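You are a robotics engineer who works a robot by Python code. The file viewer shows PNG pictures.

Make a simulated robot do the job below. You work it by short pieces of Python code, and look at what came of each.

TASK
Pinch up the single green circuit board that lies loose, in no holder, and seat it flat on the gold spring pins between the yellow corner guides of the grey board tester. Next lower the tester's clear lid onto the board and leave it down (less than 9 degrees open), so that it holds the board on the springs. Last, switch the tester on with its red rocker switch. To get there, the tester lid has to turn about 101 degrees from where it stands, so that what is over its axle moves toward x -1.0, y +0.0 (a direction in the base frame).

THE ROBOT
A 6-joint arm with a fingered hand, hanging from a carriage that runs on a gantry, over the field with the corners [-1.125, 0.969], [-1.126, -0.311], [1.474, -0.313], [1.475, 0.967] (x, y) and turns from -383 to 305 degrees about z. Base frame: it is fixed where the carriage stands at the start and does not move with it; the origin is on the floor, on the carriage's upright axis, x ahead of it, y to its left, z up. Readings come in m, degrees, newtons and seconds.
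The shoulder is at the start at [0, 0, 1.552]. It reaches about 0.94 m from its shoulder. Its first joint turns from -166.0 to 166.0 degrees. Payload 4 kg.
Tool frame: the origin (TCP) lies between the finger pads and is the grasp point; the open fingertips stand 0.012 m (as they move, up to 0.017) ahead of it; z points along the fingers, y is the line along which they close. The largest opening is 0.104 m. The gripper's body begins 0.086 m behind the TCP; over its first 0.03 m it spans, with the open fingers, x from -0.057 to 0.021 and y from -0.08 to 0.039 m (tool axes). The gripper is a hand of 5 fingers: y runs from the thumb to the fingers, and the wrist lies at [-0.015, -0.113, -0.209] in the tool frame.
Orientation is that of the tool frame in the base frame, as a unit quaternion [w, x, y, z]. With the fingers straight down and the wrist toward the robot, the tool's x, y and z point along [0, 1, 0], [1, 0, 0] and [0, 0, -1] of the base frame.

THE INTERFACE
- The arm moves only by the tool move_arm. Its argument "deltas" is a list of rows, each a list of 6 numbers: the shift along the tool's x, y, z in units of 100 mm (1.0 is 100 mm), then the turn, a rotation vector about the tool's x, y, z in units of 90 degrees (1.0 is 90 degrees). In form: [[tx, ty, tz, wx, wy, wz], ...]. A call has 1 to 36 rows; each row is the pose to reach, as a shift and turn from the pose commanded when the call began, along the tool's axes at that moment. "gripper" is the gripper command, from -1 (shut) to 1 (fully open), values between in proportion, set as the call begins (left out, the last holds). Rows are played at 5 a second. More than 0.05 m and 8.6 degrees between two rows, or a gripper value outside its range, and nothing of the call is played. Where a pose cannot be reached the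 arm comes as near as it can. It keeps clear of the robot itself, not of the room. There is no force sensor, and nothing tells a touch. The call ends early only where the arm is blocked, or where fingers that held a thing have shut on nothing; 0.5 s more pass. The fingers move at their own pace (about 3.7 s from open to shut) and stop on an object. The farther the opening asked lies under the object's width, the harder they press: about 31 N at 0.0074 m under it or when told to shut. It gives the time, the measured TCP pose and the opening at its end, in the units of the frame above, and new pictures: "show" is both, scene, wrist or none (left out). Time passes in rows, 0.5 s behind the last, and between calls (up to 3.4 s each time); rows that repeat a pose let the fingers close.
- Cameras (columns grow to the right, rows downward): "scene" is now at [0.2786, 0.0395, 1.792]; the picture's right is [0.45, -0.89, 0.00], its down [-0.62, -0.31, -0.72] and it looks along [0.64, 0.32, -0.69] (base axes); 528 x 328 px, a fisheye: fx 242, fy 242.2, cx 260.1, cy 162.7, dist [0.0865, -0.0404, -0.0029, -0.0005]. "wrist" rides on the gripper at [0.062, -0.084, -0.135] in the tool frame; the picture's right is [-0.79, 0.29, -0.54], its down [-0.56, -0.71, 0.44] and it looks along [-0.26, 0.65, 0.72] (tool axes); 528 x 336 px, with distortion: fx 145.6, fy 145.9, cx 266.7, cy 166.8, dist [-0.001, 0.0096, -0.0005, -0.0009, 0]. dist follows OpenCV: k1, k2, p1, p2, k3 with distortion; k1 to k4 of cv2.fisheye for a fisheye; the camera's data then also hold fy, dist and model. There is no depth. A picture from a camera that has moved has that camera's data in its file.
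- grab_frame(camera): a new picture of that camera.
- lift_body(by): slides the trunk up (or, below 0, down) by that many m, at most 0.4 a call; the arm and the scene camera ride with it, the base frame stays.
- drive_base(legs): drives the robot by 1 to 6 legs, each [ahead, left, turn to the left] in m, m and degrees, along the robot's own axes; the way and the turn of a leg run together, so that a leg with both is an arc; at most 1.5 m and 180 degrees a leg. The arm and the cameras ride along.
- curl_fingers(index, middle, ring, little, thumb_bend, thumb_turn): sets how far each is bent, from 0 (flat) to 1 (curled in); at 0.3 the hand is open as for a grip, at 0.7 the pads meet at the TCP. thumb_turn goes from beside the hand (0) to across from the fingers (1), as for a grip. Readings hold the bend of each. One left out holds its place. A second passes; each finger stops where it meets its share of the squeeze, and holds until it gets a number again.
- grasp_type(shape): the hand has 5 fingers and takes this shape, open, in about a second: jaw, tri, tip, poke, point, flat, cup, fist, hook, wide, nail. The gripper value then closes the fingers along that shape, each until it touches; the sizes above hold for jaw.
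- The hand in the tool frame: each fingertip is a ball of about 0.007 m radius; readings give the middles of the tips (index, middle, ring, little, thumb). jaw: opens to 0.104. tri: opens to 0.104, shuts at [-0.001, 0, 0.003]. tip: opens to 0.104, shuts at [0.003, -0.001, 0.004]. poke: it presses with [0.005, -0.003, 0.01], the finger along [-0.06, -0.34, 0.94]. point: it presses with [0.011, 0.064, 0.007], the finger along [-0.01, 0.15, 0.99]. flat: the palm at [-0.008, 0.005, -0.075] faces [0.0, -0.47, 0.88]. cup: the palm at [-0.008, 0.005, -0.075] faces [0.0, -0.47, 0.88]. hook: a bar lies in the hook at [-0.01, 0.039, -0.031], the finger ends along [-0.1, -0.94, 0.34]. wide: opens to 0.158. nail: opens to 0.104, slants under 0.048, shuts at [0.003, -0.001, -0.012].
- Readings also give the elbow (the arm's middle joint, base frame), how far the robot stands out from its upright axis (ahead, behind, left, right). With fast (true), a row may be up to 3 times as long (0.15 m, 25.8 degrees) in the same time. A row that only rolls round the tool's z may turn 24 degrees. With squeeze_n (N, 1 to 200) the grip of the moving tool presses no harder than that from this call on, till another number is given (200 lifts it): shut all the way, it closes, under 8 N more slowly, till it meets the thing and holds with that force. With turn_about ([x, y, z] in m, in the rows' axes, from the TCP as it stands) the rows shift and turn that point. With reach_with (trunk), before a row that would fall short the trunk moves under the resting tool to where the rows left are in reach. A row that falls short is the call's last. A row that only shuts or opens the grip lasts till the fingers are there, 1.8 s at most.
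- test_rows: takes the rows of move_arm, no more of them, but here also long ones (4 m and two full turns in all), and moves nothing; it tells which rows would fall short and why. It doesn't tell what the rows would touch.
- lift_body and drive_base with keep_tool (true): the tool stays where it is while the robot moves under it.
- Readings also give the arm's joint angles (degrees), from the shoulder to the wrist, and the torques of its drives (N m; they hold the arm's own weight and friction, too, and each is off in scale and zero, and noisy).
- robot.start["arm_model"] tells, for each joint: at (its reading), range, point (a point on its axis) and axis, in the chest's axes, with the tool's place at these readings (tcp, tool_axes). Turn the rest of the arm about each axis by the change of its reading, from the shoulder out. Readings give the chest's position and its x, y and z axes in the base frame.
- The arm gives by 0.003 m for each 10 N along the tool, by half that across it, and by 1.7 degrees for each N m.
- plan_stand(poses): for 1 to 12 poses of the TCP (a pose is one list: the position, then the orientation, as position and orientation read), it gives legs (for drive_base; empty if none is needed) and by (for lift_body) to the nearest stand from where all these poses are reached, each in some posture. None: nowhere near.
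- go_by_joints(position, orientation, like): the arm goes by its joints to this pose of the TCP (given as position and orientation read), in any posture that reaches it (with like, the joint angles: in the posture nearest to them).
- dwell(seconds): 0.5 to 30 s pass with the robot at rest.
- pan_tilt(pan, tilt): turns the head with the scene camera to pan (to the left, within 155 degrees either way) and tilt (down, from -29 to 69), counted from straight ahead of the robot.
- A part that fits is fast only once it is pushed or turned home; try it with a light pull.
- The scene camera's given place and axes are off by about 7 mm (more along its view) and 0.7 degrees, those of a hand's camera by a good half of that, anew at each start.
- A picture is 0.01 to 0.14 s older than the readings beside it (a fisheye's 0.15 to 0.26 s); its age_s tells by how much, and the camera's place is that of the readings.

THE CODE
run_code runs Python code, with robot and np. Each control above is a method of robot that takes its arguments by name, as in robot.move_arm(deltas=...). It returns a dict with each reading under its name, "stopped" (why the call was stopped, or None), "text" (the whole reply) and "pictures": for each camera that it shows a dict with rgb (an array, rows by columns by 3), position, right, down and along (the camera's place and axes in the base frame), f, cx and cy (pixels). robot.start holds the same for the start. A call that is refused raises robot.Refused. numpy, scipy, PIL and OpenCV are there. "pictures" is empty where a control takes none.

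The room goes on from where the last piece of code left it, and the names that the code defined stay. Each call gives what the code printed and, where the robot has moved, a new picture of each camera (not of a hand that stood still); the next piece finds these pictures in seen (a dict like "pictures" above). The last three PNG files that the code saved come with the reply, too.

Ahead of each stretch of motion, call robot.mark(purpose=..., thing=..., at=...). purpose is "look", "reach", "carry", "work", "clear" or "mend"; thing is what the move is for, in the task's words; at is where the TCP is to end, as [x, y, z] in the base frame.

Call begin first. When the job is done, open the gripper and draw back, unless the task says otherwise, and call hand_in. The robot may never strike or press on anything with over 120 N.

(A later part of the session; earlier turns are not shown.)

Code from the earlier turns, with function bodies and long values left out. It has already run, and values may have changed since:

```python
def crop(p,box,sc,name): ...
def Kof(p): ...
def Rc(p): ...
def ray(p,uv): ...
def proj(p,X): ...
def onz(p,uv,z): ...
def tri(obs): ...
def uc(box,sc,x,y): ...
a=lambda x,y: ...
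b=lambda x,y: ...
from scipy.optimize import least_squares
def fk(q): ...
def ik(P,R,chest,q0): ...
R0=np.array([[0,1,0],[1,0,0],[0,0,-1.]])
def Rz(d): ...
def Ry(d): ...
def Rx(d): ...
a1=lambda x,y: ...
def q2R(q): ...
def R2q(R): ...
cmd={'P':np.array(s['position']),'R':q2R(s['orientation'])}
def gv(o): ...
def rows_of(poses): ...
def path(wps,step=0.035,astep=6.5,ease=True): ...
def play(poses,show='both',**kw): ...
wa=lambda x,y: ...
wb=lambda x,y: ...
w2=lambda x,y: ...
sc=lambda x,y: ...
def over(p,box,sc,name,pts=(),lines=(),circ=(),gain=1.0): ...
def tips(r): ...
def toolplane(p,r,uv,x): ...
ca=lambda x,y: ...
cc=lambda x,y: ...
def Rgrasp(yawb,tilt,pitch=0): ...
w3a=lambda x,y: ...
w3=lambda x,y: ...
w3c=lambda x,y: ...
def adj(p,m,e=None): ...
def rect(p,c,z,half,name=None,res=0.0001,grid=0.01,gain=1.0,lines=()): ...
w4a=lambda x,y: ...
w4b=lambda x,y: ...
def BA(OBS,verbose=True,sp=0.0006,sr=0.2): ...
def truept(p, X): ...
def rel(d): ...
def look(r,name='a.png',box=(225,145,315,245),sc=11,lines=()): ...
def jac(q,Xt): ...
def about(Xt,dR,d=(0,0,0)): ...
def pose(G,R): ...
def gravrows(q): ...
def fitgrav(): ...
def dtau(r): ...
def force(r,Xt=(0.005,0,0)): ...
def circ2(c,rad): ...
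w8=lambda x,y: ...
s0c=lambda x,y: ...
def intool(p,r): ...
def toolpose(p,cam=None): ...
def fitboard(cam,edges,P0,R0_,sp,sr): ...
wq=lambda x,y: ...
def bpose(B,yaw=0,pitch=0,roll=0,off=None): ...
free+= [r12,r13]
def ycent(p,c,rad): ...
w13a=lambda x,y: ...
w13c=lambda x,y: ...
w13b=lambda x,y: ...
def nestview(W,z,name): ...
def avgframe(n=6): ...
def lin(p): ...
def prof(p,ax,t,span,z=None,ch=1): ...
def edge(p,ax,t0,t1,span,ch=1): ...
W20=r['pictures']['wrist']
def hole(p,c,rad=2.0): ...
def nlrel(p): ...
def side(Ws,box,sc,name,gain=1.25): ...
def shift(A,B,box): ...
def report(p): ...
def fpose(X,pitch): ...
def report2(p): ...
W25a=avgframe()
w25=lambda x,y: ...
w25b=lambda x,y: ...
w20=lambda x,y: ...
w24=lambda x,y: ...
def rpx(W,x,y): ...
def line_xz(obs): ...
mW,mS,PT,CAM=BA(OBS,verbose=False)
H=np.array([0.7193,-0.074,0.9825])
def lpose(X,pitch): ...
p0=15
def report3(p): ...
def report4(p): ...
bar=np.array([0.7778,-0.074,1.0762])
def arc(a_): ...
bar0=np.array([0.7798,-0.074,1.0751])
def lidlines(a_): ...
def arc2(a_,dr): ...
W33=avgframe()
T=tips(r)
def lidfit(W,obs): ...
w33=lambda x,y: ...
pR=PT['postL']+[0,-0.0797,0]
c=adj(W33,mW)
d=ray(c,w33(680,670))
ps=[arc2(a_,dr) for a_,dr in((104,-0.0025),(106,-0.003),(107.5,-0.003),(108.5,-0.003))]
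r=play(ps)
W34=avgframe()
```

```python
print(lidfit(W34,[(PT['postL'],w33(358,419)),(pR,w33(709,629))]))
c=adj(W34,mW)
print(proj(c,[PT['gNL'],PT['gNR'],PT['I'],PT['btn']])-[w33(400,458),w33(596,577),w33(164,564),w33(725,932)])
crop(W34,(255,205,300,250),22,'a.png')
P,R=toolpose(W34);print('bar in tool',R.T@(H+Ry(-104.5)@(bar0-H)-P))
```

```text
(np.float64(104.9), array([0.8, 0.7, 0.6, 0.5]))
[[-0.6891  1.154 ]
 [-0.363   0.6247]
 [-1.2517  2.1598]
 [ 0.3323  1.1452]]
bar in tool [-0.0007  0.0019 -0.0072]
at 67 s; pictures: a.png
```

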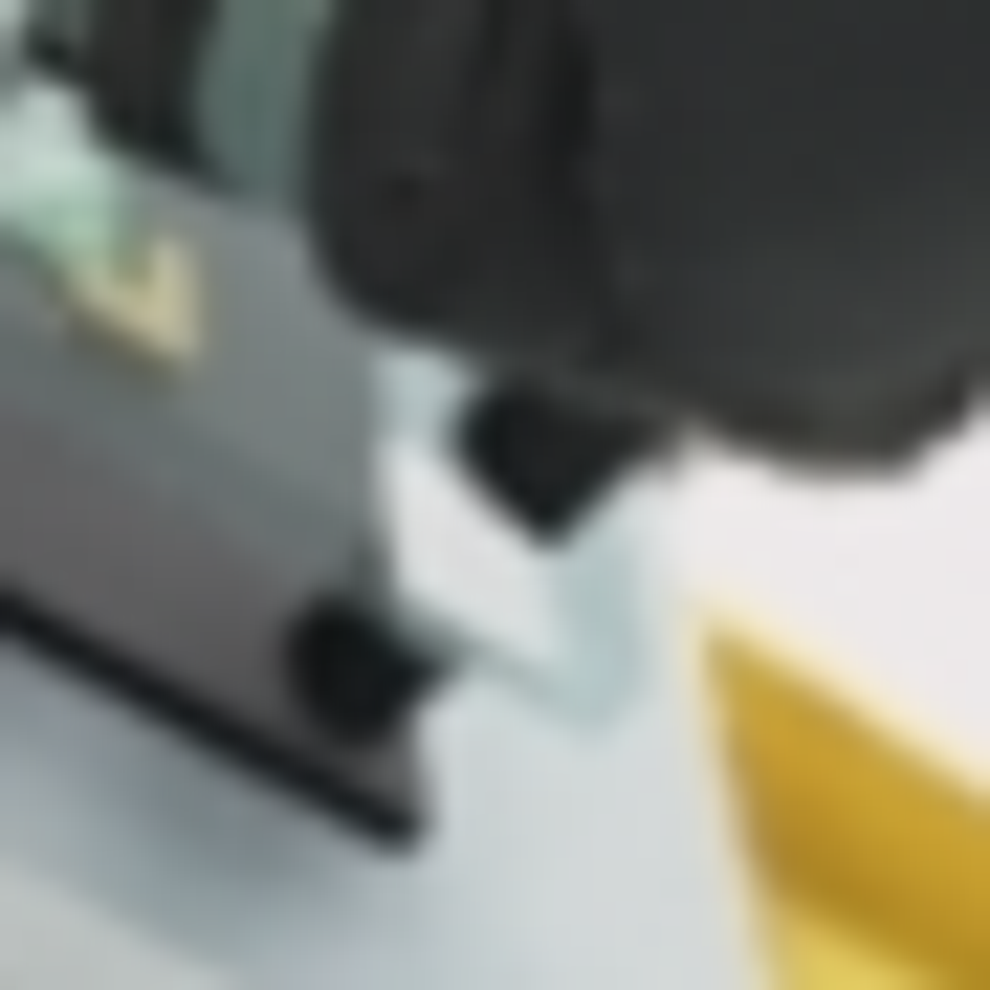

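```python
robot.mark(purpose="clear",thing="tester's clear lid",at=[0.575,-0.03,1.03])
Rc_=cmd['R'];Pc=cmd['P']+np.array([0.001,0,0.001])
ps=[(Pc+Rc_@[0,y_,z_],Rc_) for y_,z_ in((0,0),(0.001,0),(0.0015,0),(0.0015,-0.001),(0.0015,-0.004))]
sv=dict(cmd);cmd['P'],cmd['R']=ps[-1]
Rk=Ry(-30)@R0
ps+=path([(Pc+Rc_@[0,0.002,-0.034],Rc_),([0.578,-0.050,1.040],Rk),([0.566,-0.024,1.022],Rk)],step=0.013)
cmd.update(sv)
for P,R in ps[5:]: print(P+R@[0,0.021,0.014],P+R@[0,0.01,0.004])
r=play(ps,gripper=gv(0.020),show='none');print(force(r))
robot.mark(purpose="reach",thing="red rocker switch",at=[0.578,-0.023,0.98])
r=robot.grasp_type(shape='poke');print(r['text'])
r35=r;W35=avgframe();T=tips(r);print(T)
over(adj(W35,mW),(170,100,370,290),5.5,'a.png',circ=[(T[i],.007) for i in (0,1,4)],lines=lidlines(105),pts=[PT['I'],PT['O']],gain=1.1)
```

```text
[ 0.6383 -0.071   1.0203] [ 0.6236 -0.071   1.0229]
[ 0.6342 -0.071   1.0295] [ 0.6196 -0.071   1.0322]
[ 0.6288 -0.071   1.037 ] [ 0.6141 -0.071   1.0396]
[ 0.6217 -0.0698  1.0385] [ 0.6071 -0.0698  1.0413]
[ 0.6123 -0.0616  1.0386] [ 0.5977 -0.0616  1.0415]
[ 0.604  -0.0513  1.0384] [ 0.5895 -0.0513  1.0416]
[ 0.5988 -0.043   1.0365] [ 0.5843 -0.043   1.0397]
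[ 0.5949 -0.0354  1.0313] [ 0.5804 -0.0354  1.0344]
[ 0.5924 -0.0289  1.0253] [ 0.5779 -0.0289  1.0284]
[ 0.5912 -0.024   1.0204] [ 0.5767 -0.024   1.0235]
stopped None t 70.4 pos [0.5668, -0.0248, 1.0224] err mm [ 0.8 -0.8  0.4] rot err [-0.23 -0.16 -0.4 ]
  opening 0.0194
  bend [0.63, 0.63, 0.95, 0.96, 0.63, 1.0]
  fingertips [[0.0067, 0.0167, 0.0035], [-0.0091, 0.0168, 0.0033], [-0.026, -0.0067, -0.0564], [-0.0422, -0.0104, -0.0614], [0.0007, -0.018, 0.0031]]
  joint angles [10.6, -11.7, 0.0, 102.9, -10.3, -24.0, -0.1]
  joint torques [-0.56, 6.44, 0.12, 10.2, 0.05, 1.3, -0.14]
  chest position [0.081, 0.0003, 1.5516]
(array([ 1. , -0. ,  0.1]), 2.5)
t: 72.0
position: [0.5669, -0.025, 1.0228]
orientation: [0.186, 0.684, 0.681, 0.183]
opening: 0.0001
shape: poke
bend: [0.67, 0.92, 0.92, 0.93, 1.0, 0.93]
fingertips: [[0.0067, 0.0044, 0.0051], [-0.0102, -0.0028, -0.0449], [-0.0265, -0.0072, -0.0486], [-0.0426, -0.01, -0.057], [0.0113, -0.001, -0.0368]]
joint angles: [10.7, -11.7, 0.0, 102.9, -10.3, -24.0, 0.0]
joint torques: [-0.41, 6.44, 0.2, 10.41, 0.1, 1.28, -0.13]
elbow: [0.0424, 0.0077, 1.1744]
trunk travel left (down, up): [-0.502, 0.096]
robot x, y, heading: [0.0861, 0.0021, 0.0]
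stands out: [0.512, 0.097, 0.094, 0.094]
chest position: [0.081, 0.0003, 1.5516]
chest axes: [[1.0, 0.0, 0.0], [0.0, 1.0, 0.0], [0.0, 0.0, 1.0]]
head pan, tilt: [-4.1, 64.1]
[[ 0.5733 -0.0183  1.0206]
 [ 0.5418 -0.035   1.0602]
 [ 0.5361 -0.0512  1.0612]
 [ 0.5293 -0.0673  1.0671]
 [ 0.5476 -0.0135  1.054 ]]
at 72 s; pictures: scene, wrist, a.png
```

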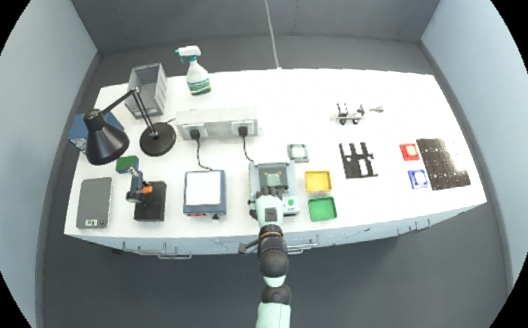

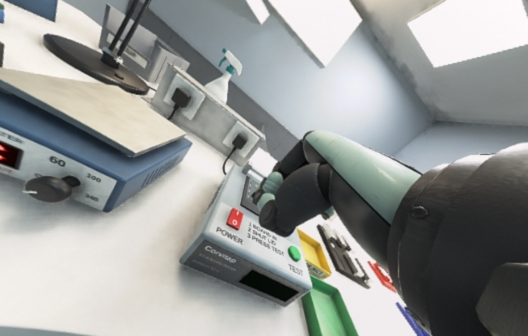

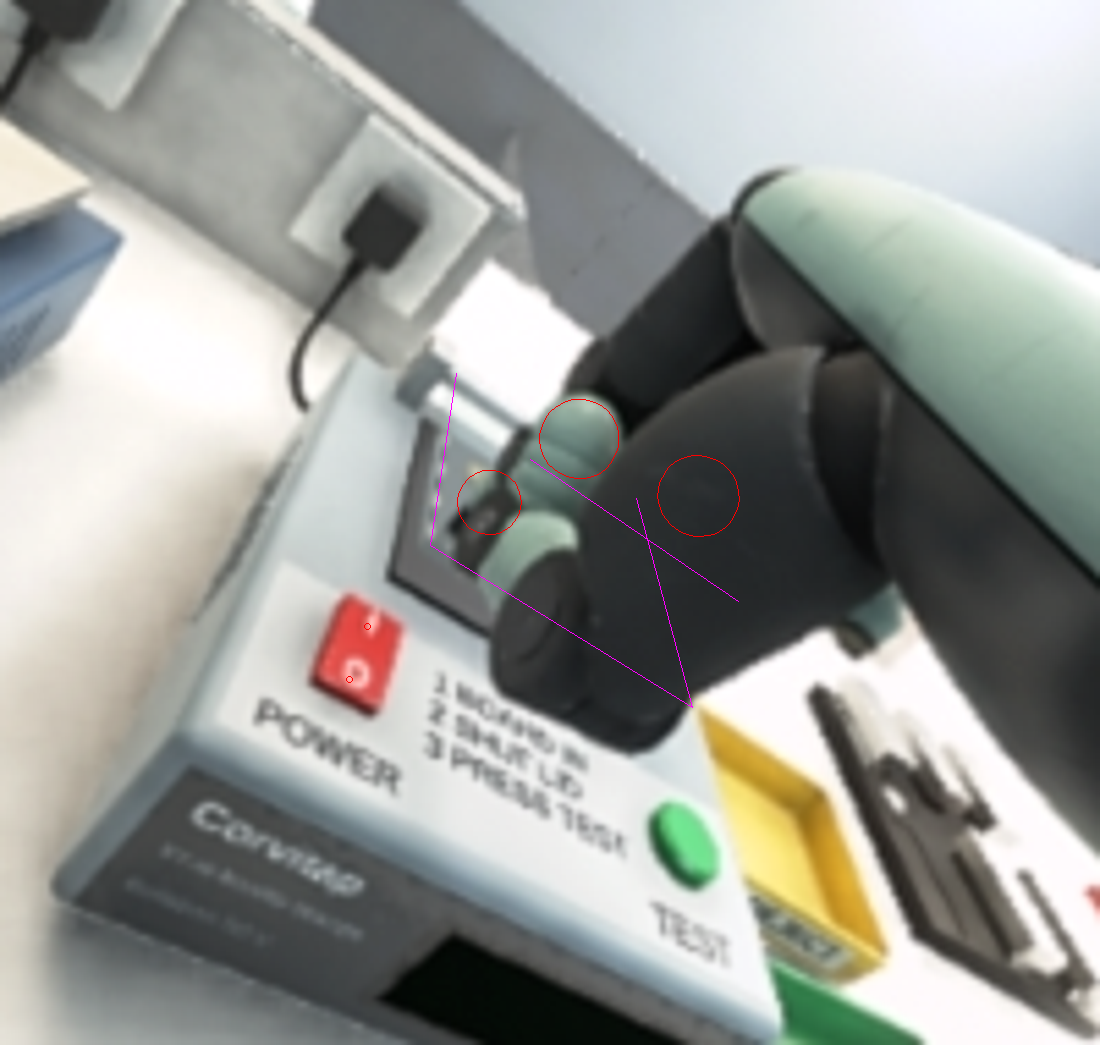

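```python
free.append(r35);gp=fitgrav()
it=np.array([0.0067,0.0044,0.0048]);OFF=np.array([0.0008,-0.0008,0.0004])
def kpose(X): return (np.array(X)-Rk@it-OFF,Rk)
ps=[kpose([x_,-0.0188,z_]) for x_,z_ in((0.5745,1.014),(0.577,1.003),(0.5787,0.992),(0.579,0.984),(0.579,0.979),(0.5788,0.976),(0.5784,0.9735))]
robot.mark(purpose="work",thing="red rocker switch",at=[float(v) for v in ps[-1][0]])
r=play(ps);print(force(r),dtau(r))
r36=r;W36=avgframe();T=tips(r);print(T[0])
over(adj(W36,mW),(190,110,400,336),4.8,'a.png',circ=[(T[0],.007)],gain=1.1)
```

```text
stopped None t 73.8 pos [0.5734, -0.0267, 0.9772] err mm [ 2.  -2.   2.1] rot err [-0.31 -0.59 -0.42]
  opening 0.0001
  bend [0.71, 0.93, 0.95, 0.96, 1.0, 1.0]
  fingertips [[0.0053, 0.0004, 0.0026], [-0.01, -0.0041, -0.0477], [-0.026, -0.0068, -0.0551], [-0.0416, -0.0101, -0.0624], [0.0057, -0.0029, -0.0407]]
  joint angles [10.4, -9.6, 0.0, 92.9, -9.6, -15.8, -1.5]
  joint torques [0.33, 5.02, 0.1, 7.36, -0.06, 0.21, -0.2]
  chest position [0.0812, 0.0003, 1.5517]
(array([-0.2,  0.2,  5.4]), 2.9) [ 0.56   -2.4005  0.0986 -2.7756 -0.0007 -1.1097 -0.0929]
[ 0.5751 -0.0214  0.9751]
at 74 s; pictures: scene, wrist, a.png
```

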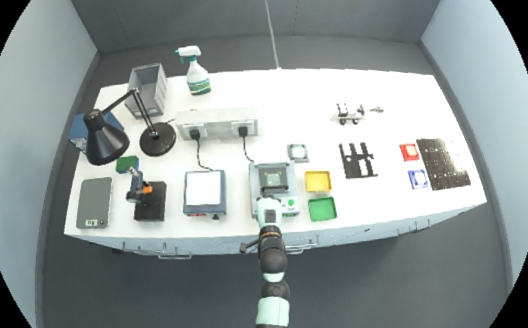

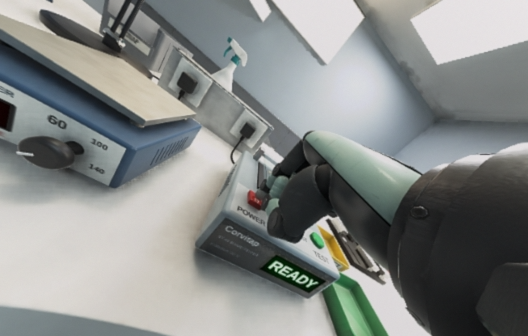

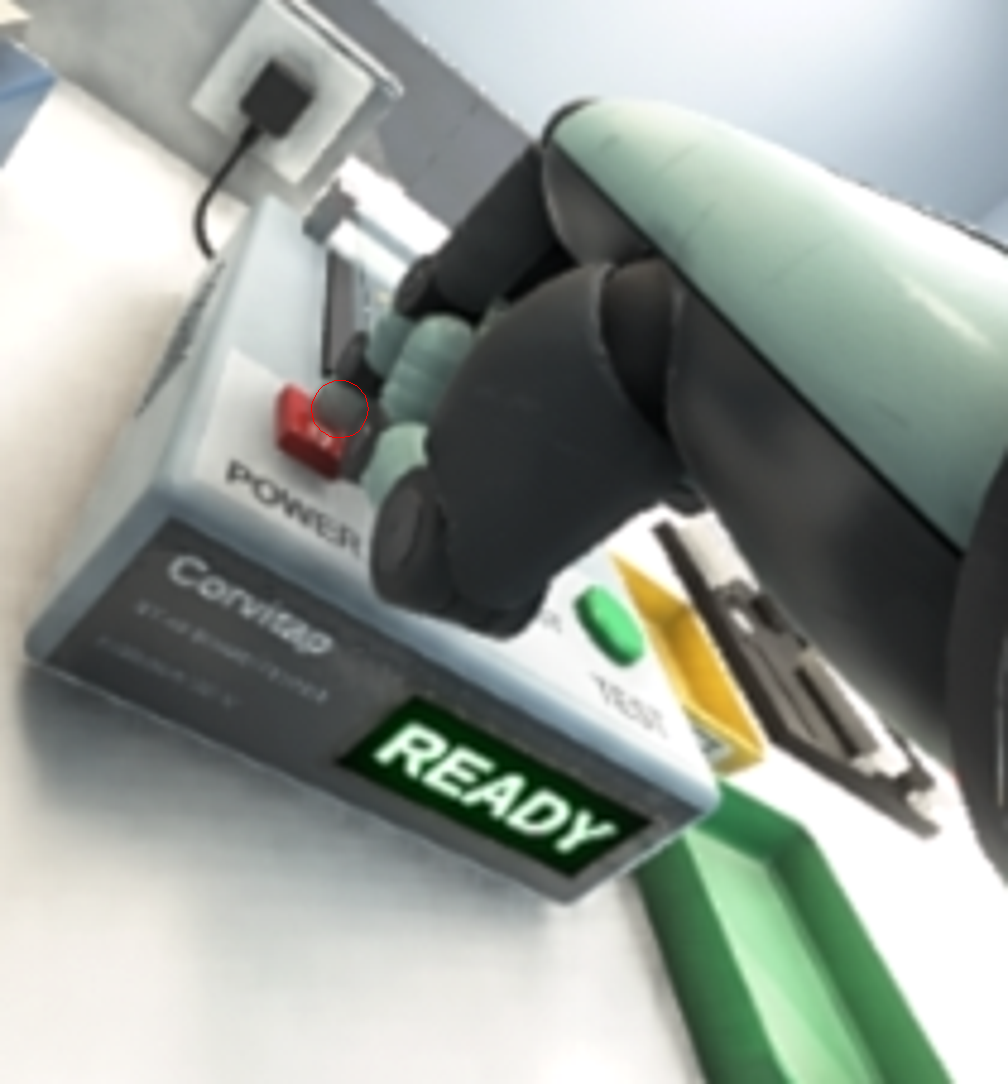

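```python
robot.mark(purpose="clear",thing="red rocker switch",at=[0.53,-0.085,1.10])
ps=[rel([0.001,0,0.006]),rel([0,0,0.016])]
sv=dict(cmd);cmd['P'],cmd['R']=ps[-1]
ps+=path([([0.558,-0.035,1.03],Ry(-26)@R0),([0.53,-0.085,1.10],Ry(-8)@R0)],step=0.02,astep=4)
cmd.update(sv)
r=play(ps,show='none')
r=robot.grasp_type(shape='jaw');print(r['opening'],r['shape'])
W37=avgframe()
crop(W37,(170,110,320,260),7,'a.png')
over(adj(W37,mW),(190,120,290,220),10,'b.png',lines=lidlines(105),pts=[PT[k] for k in('gFL','gFR','gNL','gNR','I','O','btn')])
crop(robot.grab_frame(camera='scene')['pictures']['scene'],(170,120,350,250),6,'c.png')
```

```text
stopped None t 76.4 pos [0.5327, -0.0872, 1.1001] err mm [ 2.7 -2.2  0.1] rot err [-0.39 -0.19 -0.27]
  opening 0.0001
  bend [0.71, 0.93, 0.95, 0.96, 1.0, 1.0]
  fingertips [[0.0054, -0.0009, 0.0028], [-0.01, -0.0041, -0.0477], [-0.026, -0.0068, -0.0551], [-0.0416, -0.0101, -0.0624], [0.0057, -0.0029, -0.0407]]
  joint angles [30.7, 3.3, 0.0, 118.2, -66.5, -67.1, 42.0]
  joint torques [-0.54, 11.28, -0.02, 8.25, 0.86, 0.66, -0.06]
  chest position [0.081, 0.0004, 1.5516]
0.0927 jaw
at 77 s; pictures: scene, wrist, a.png, b.png, c.png
```

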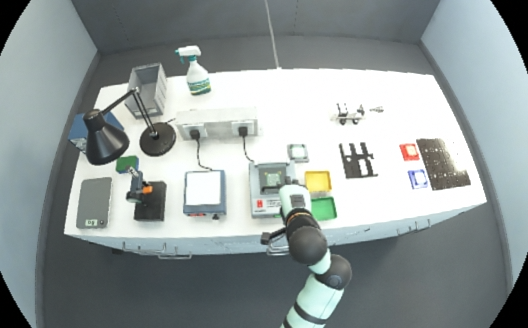

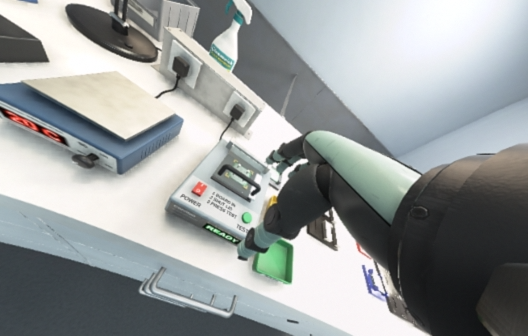

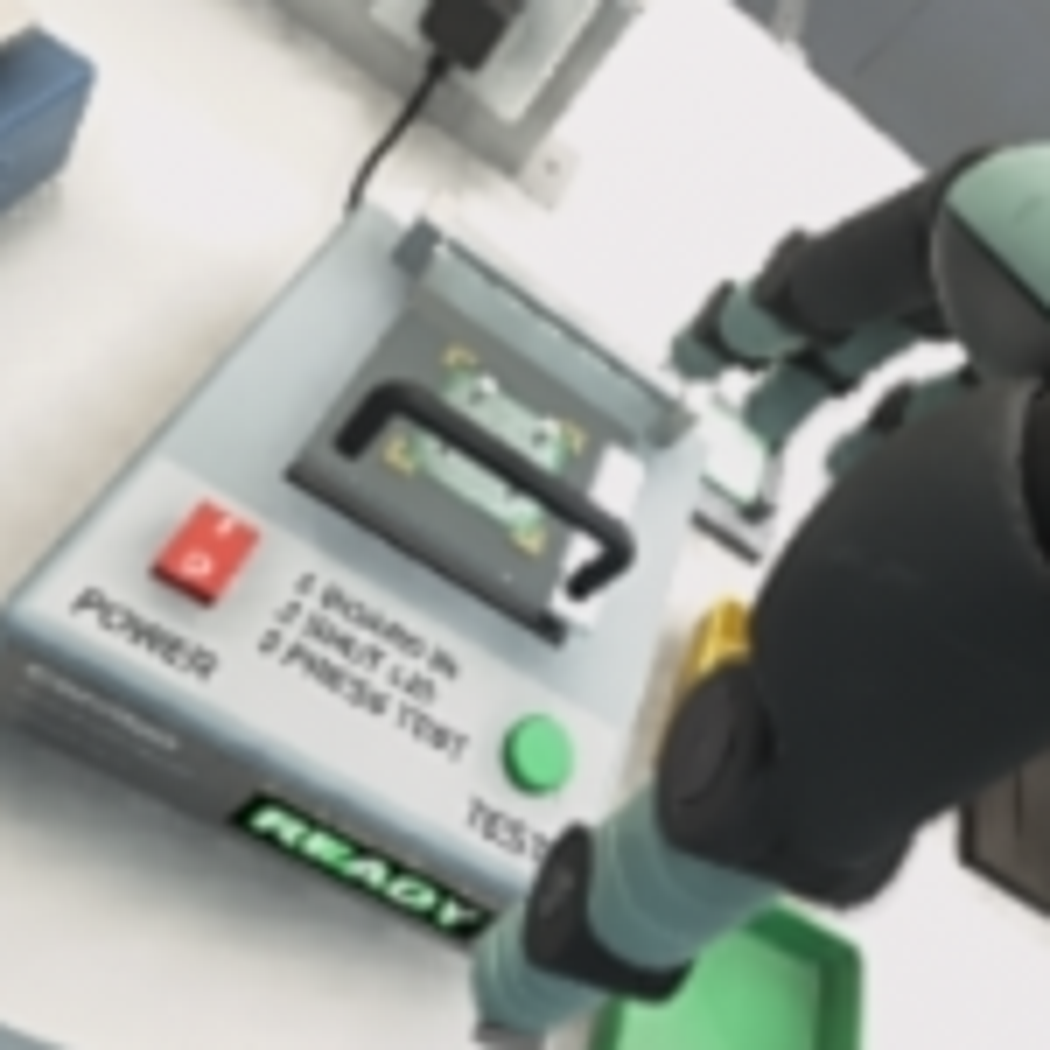

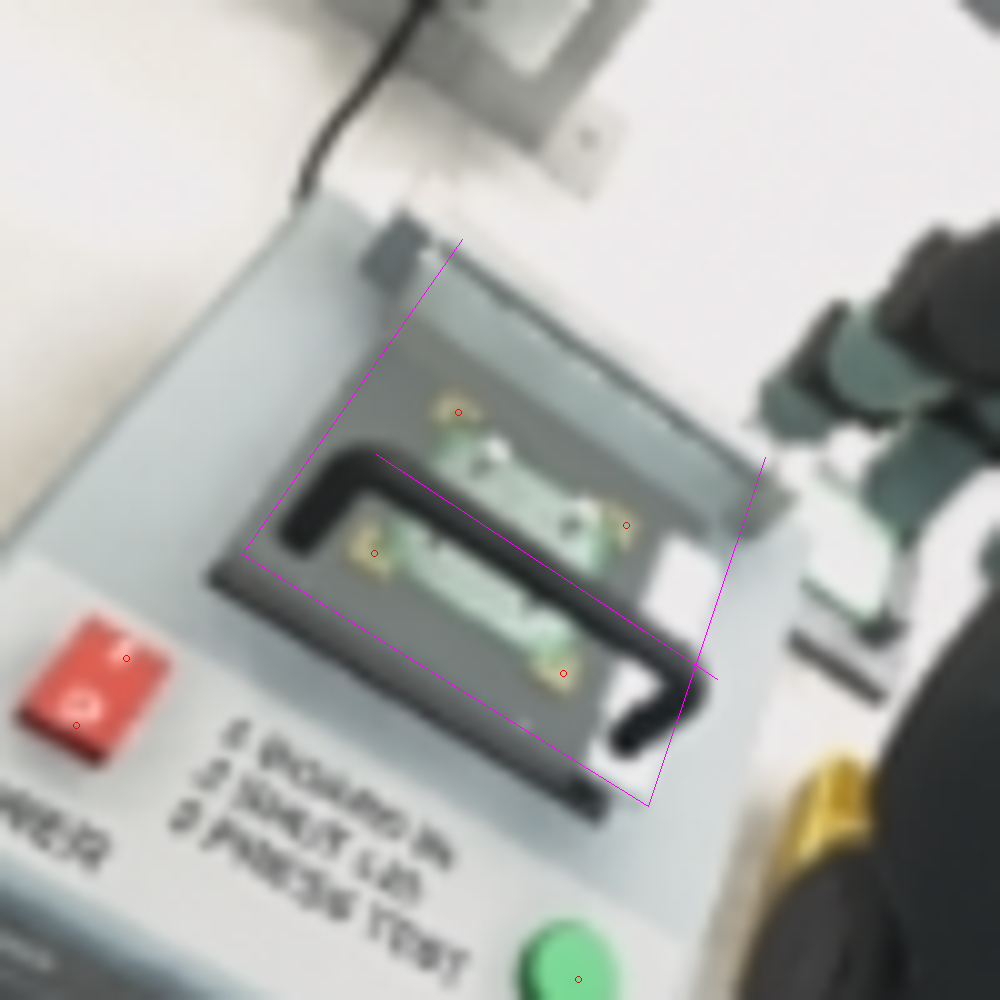

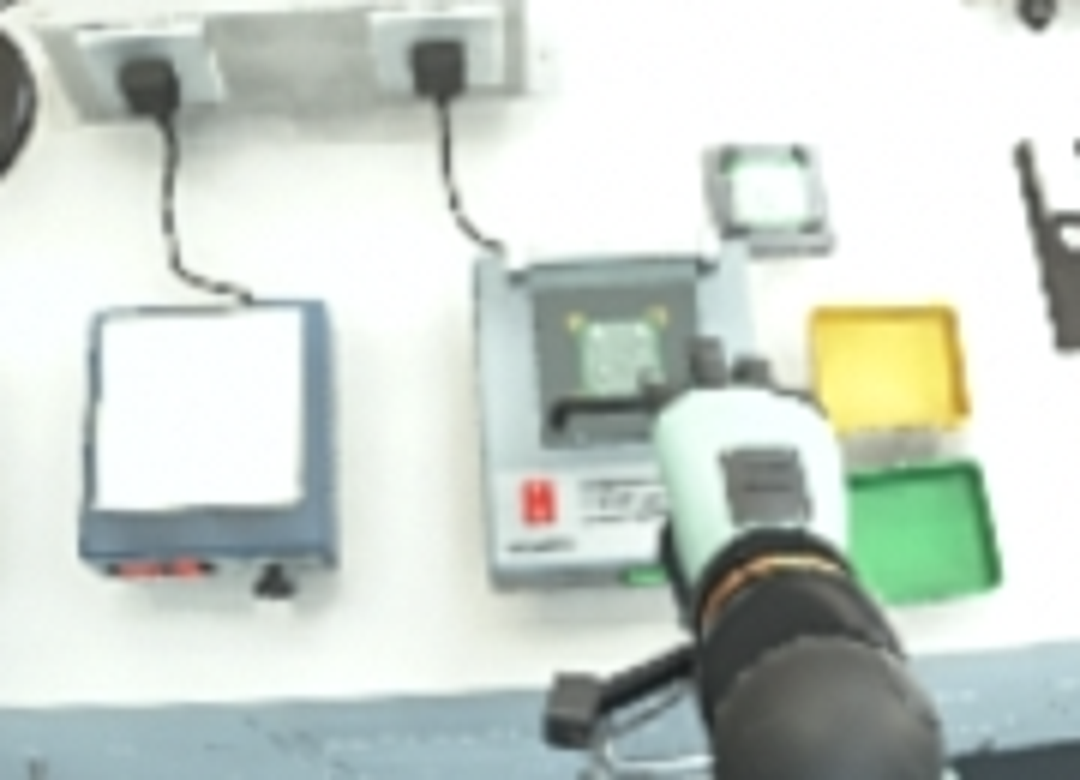

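Request:
hand_in()

```text
Handed in.
```

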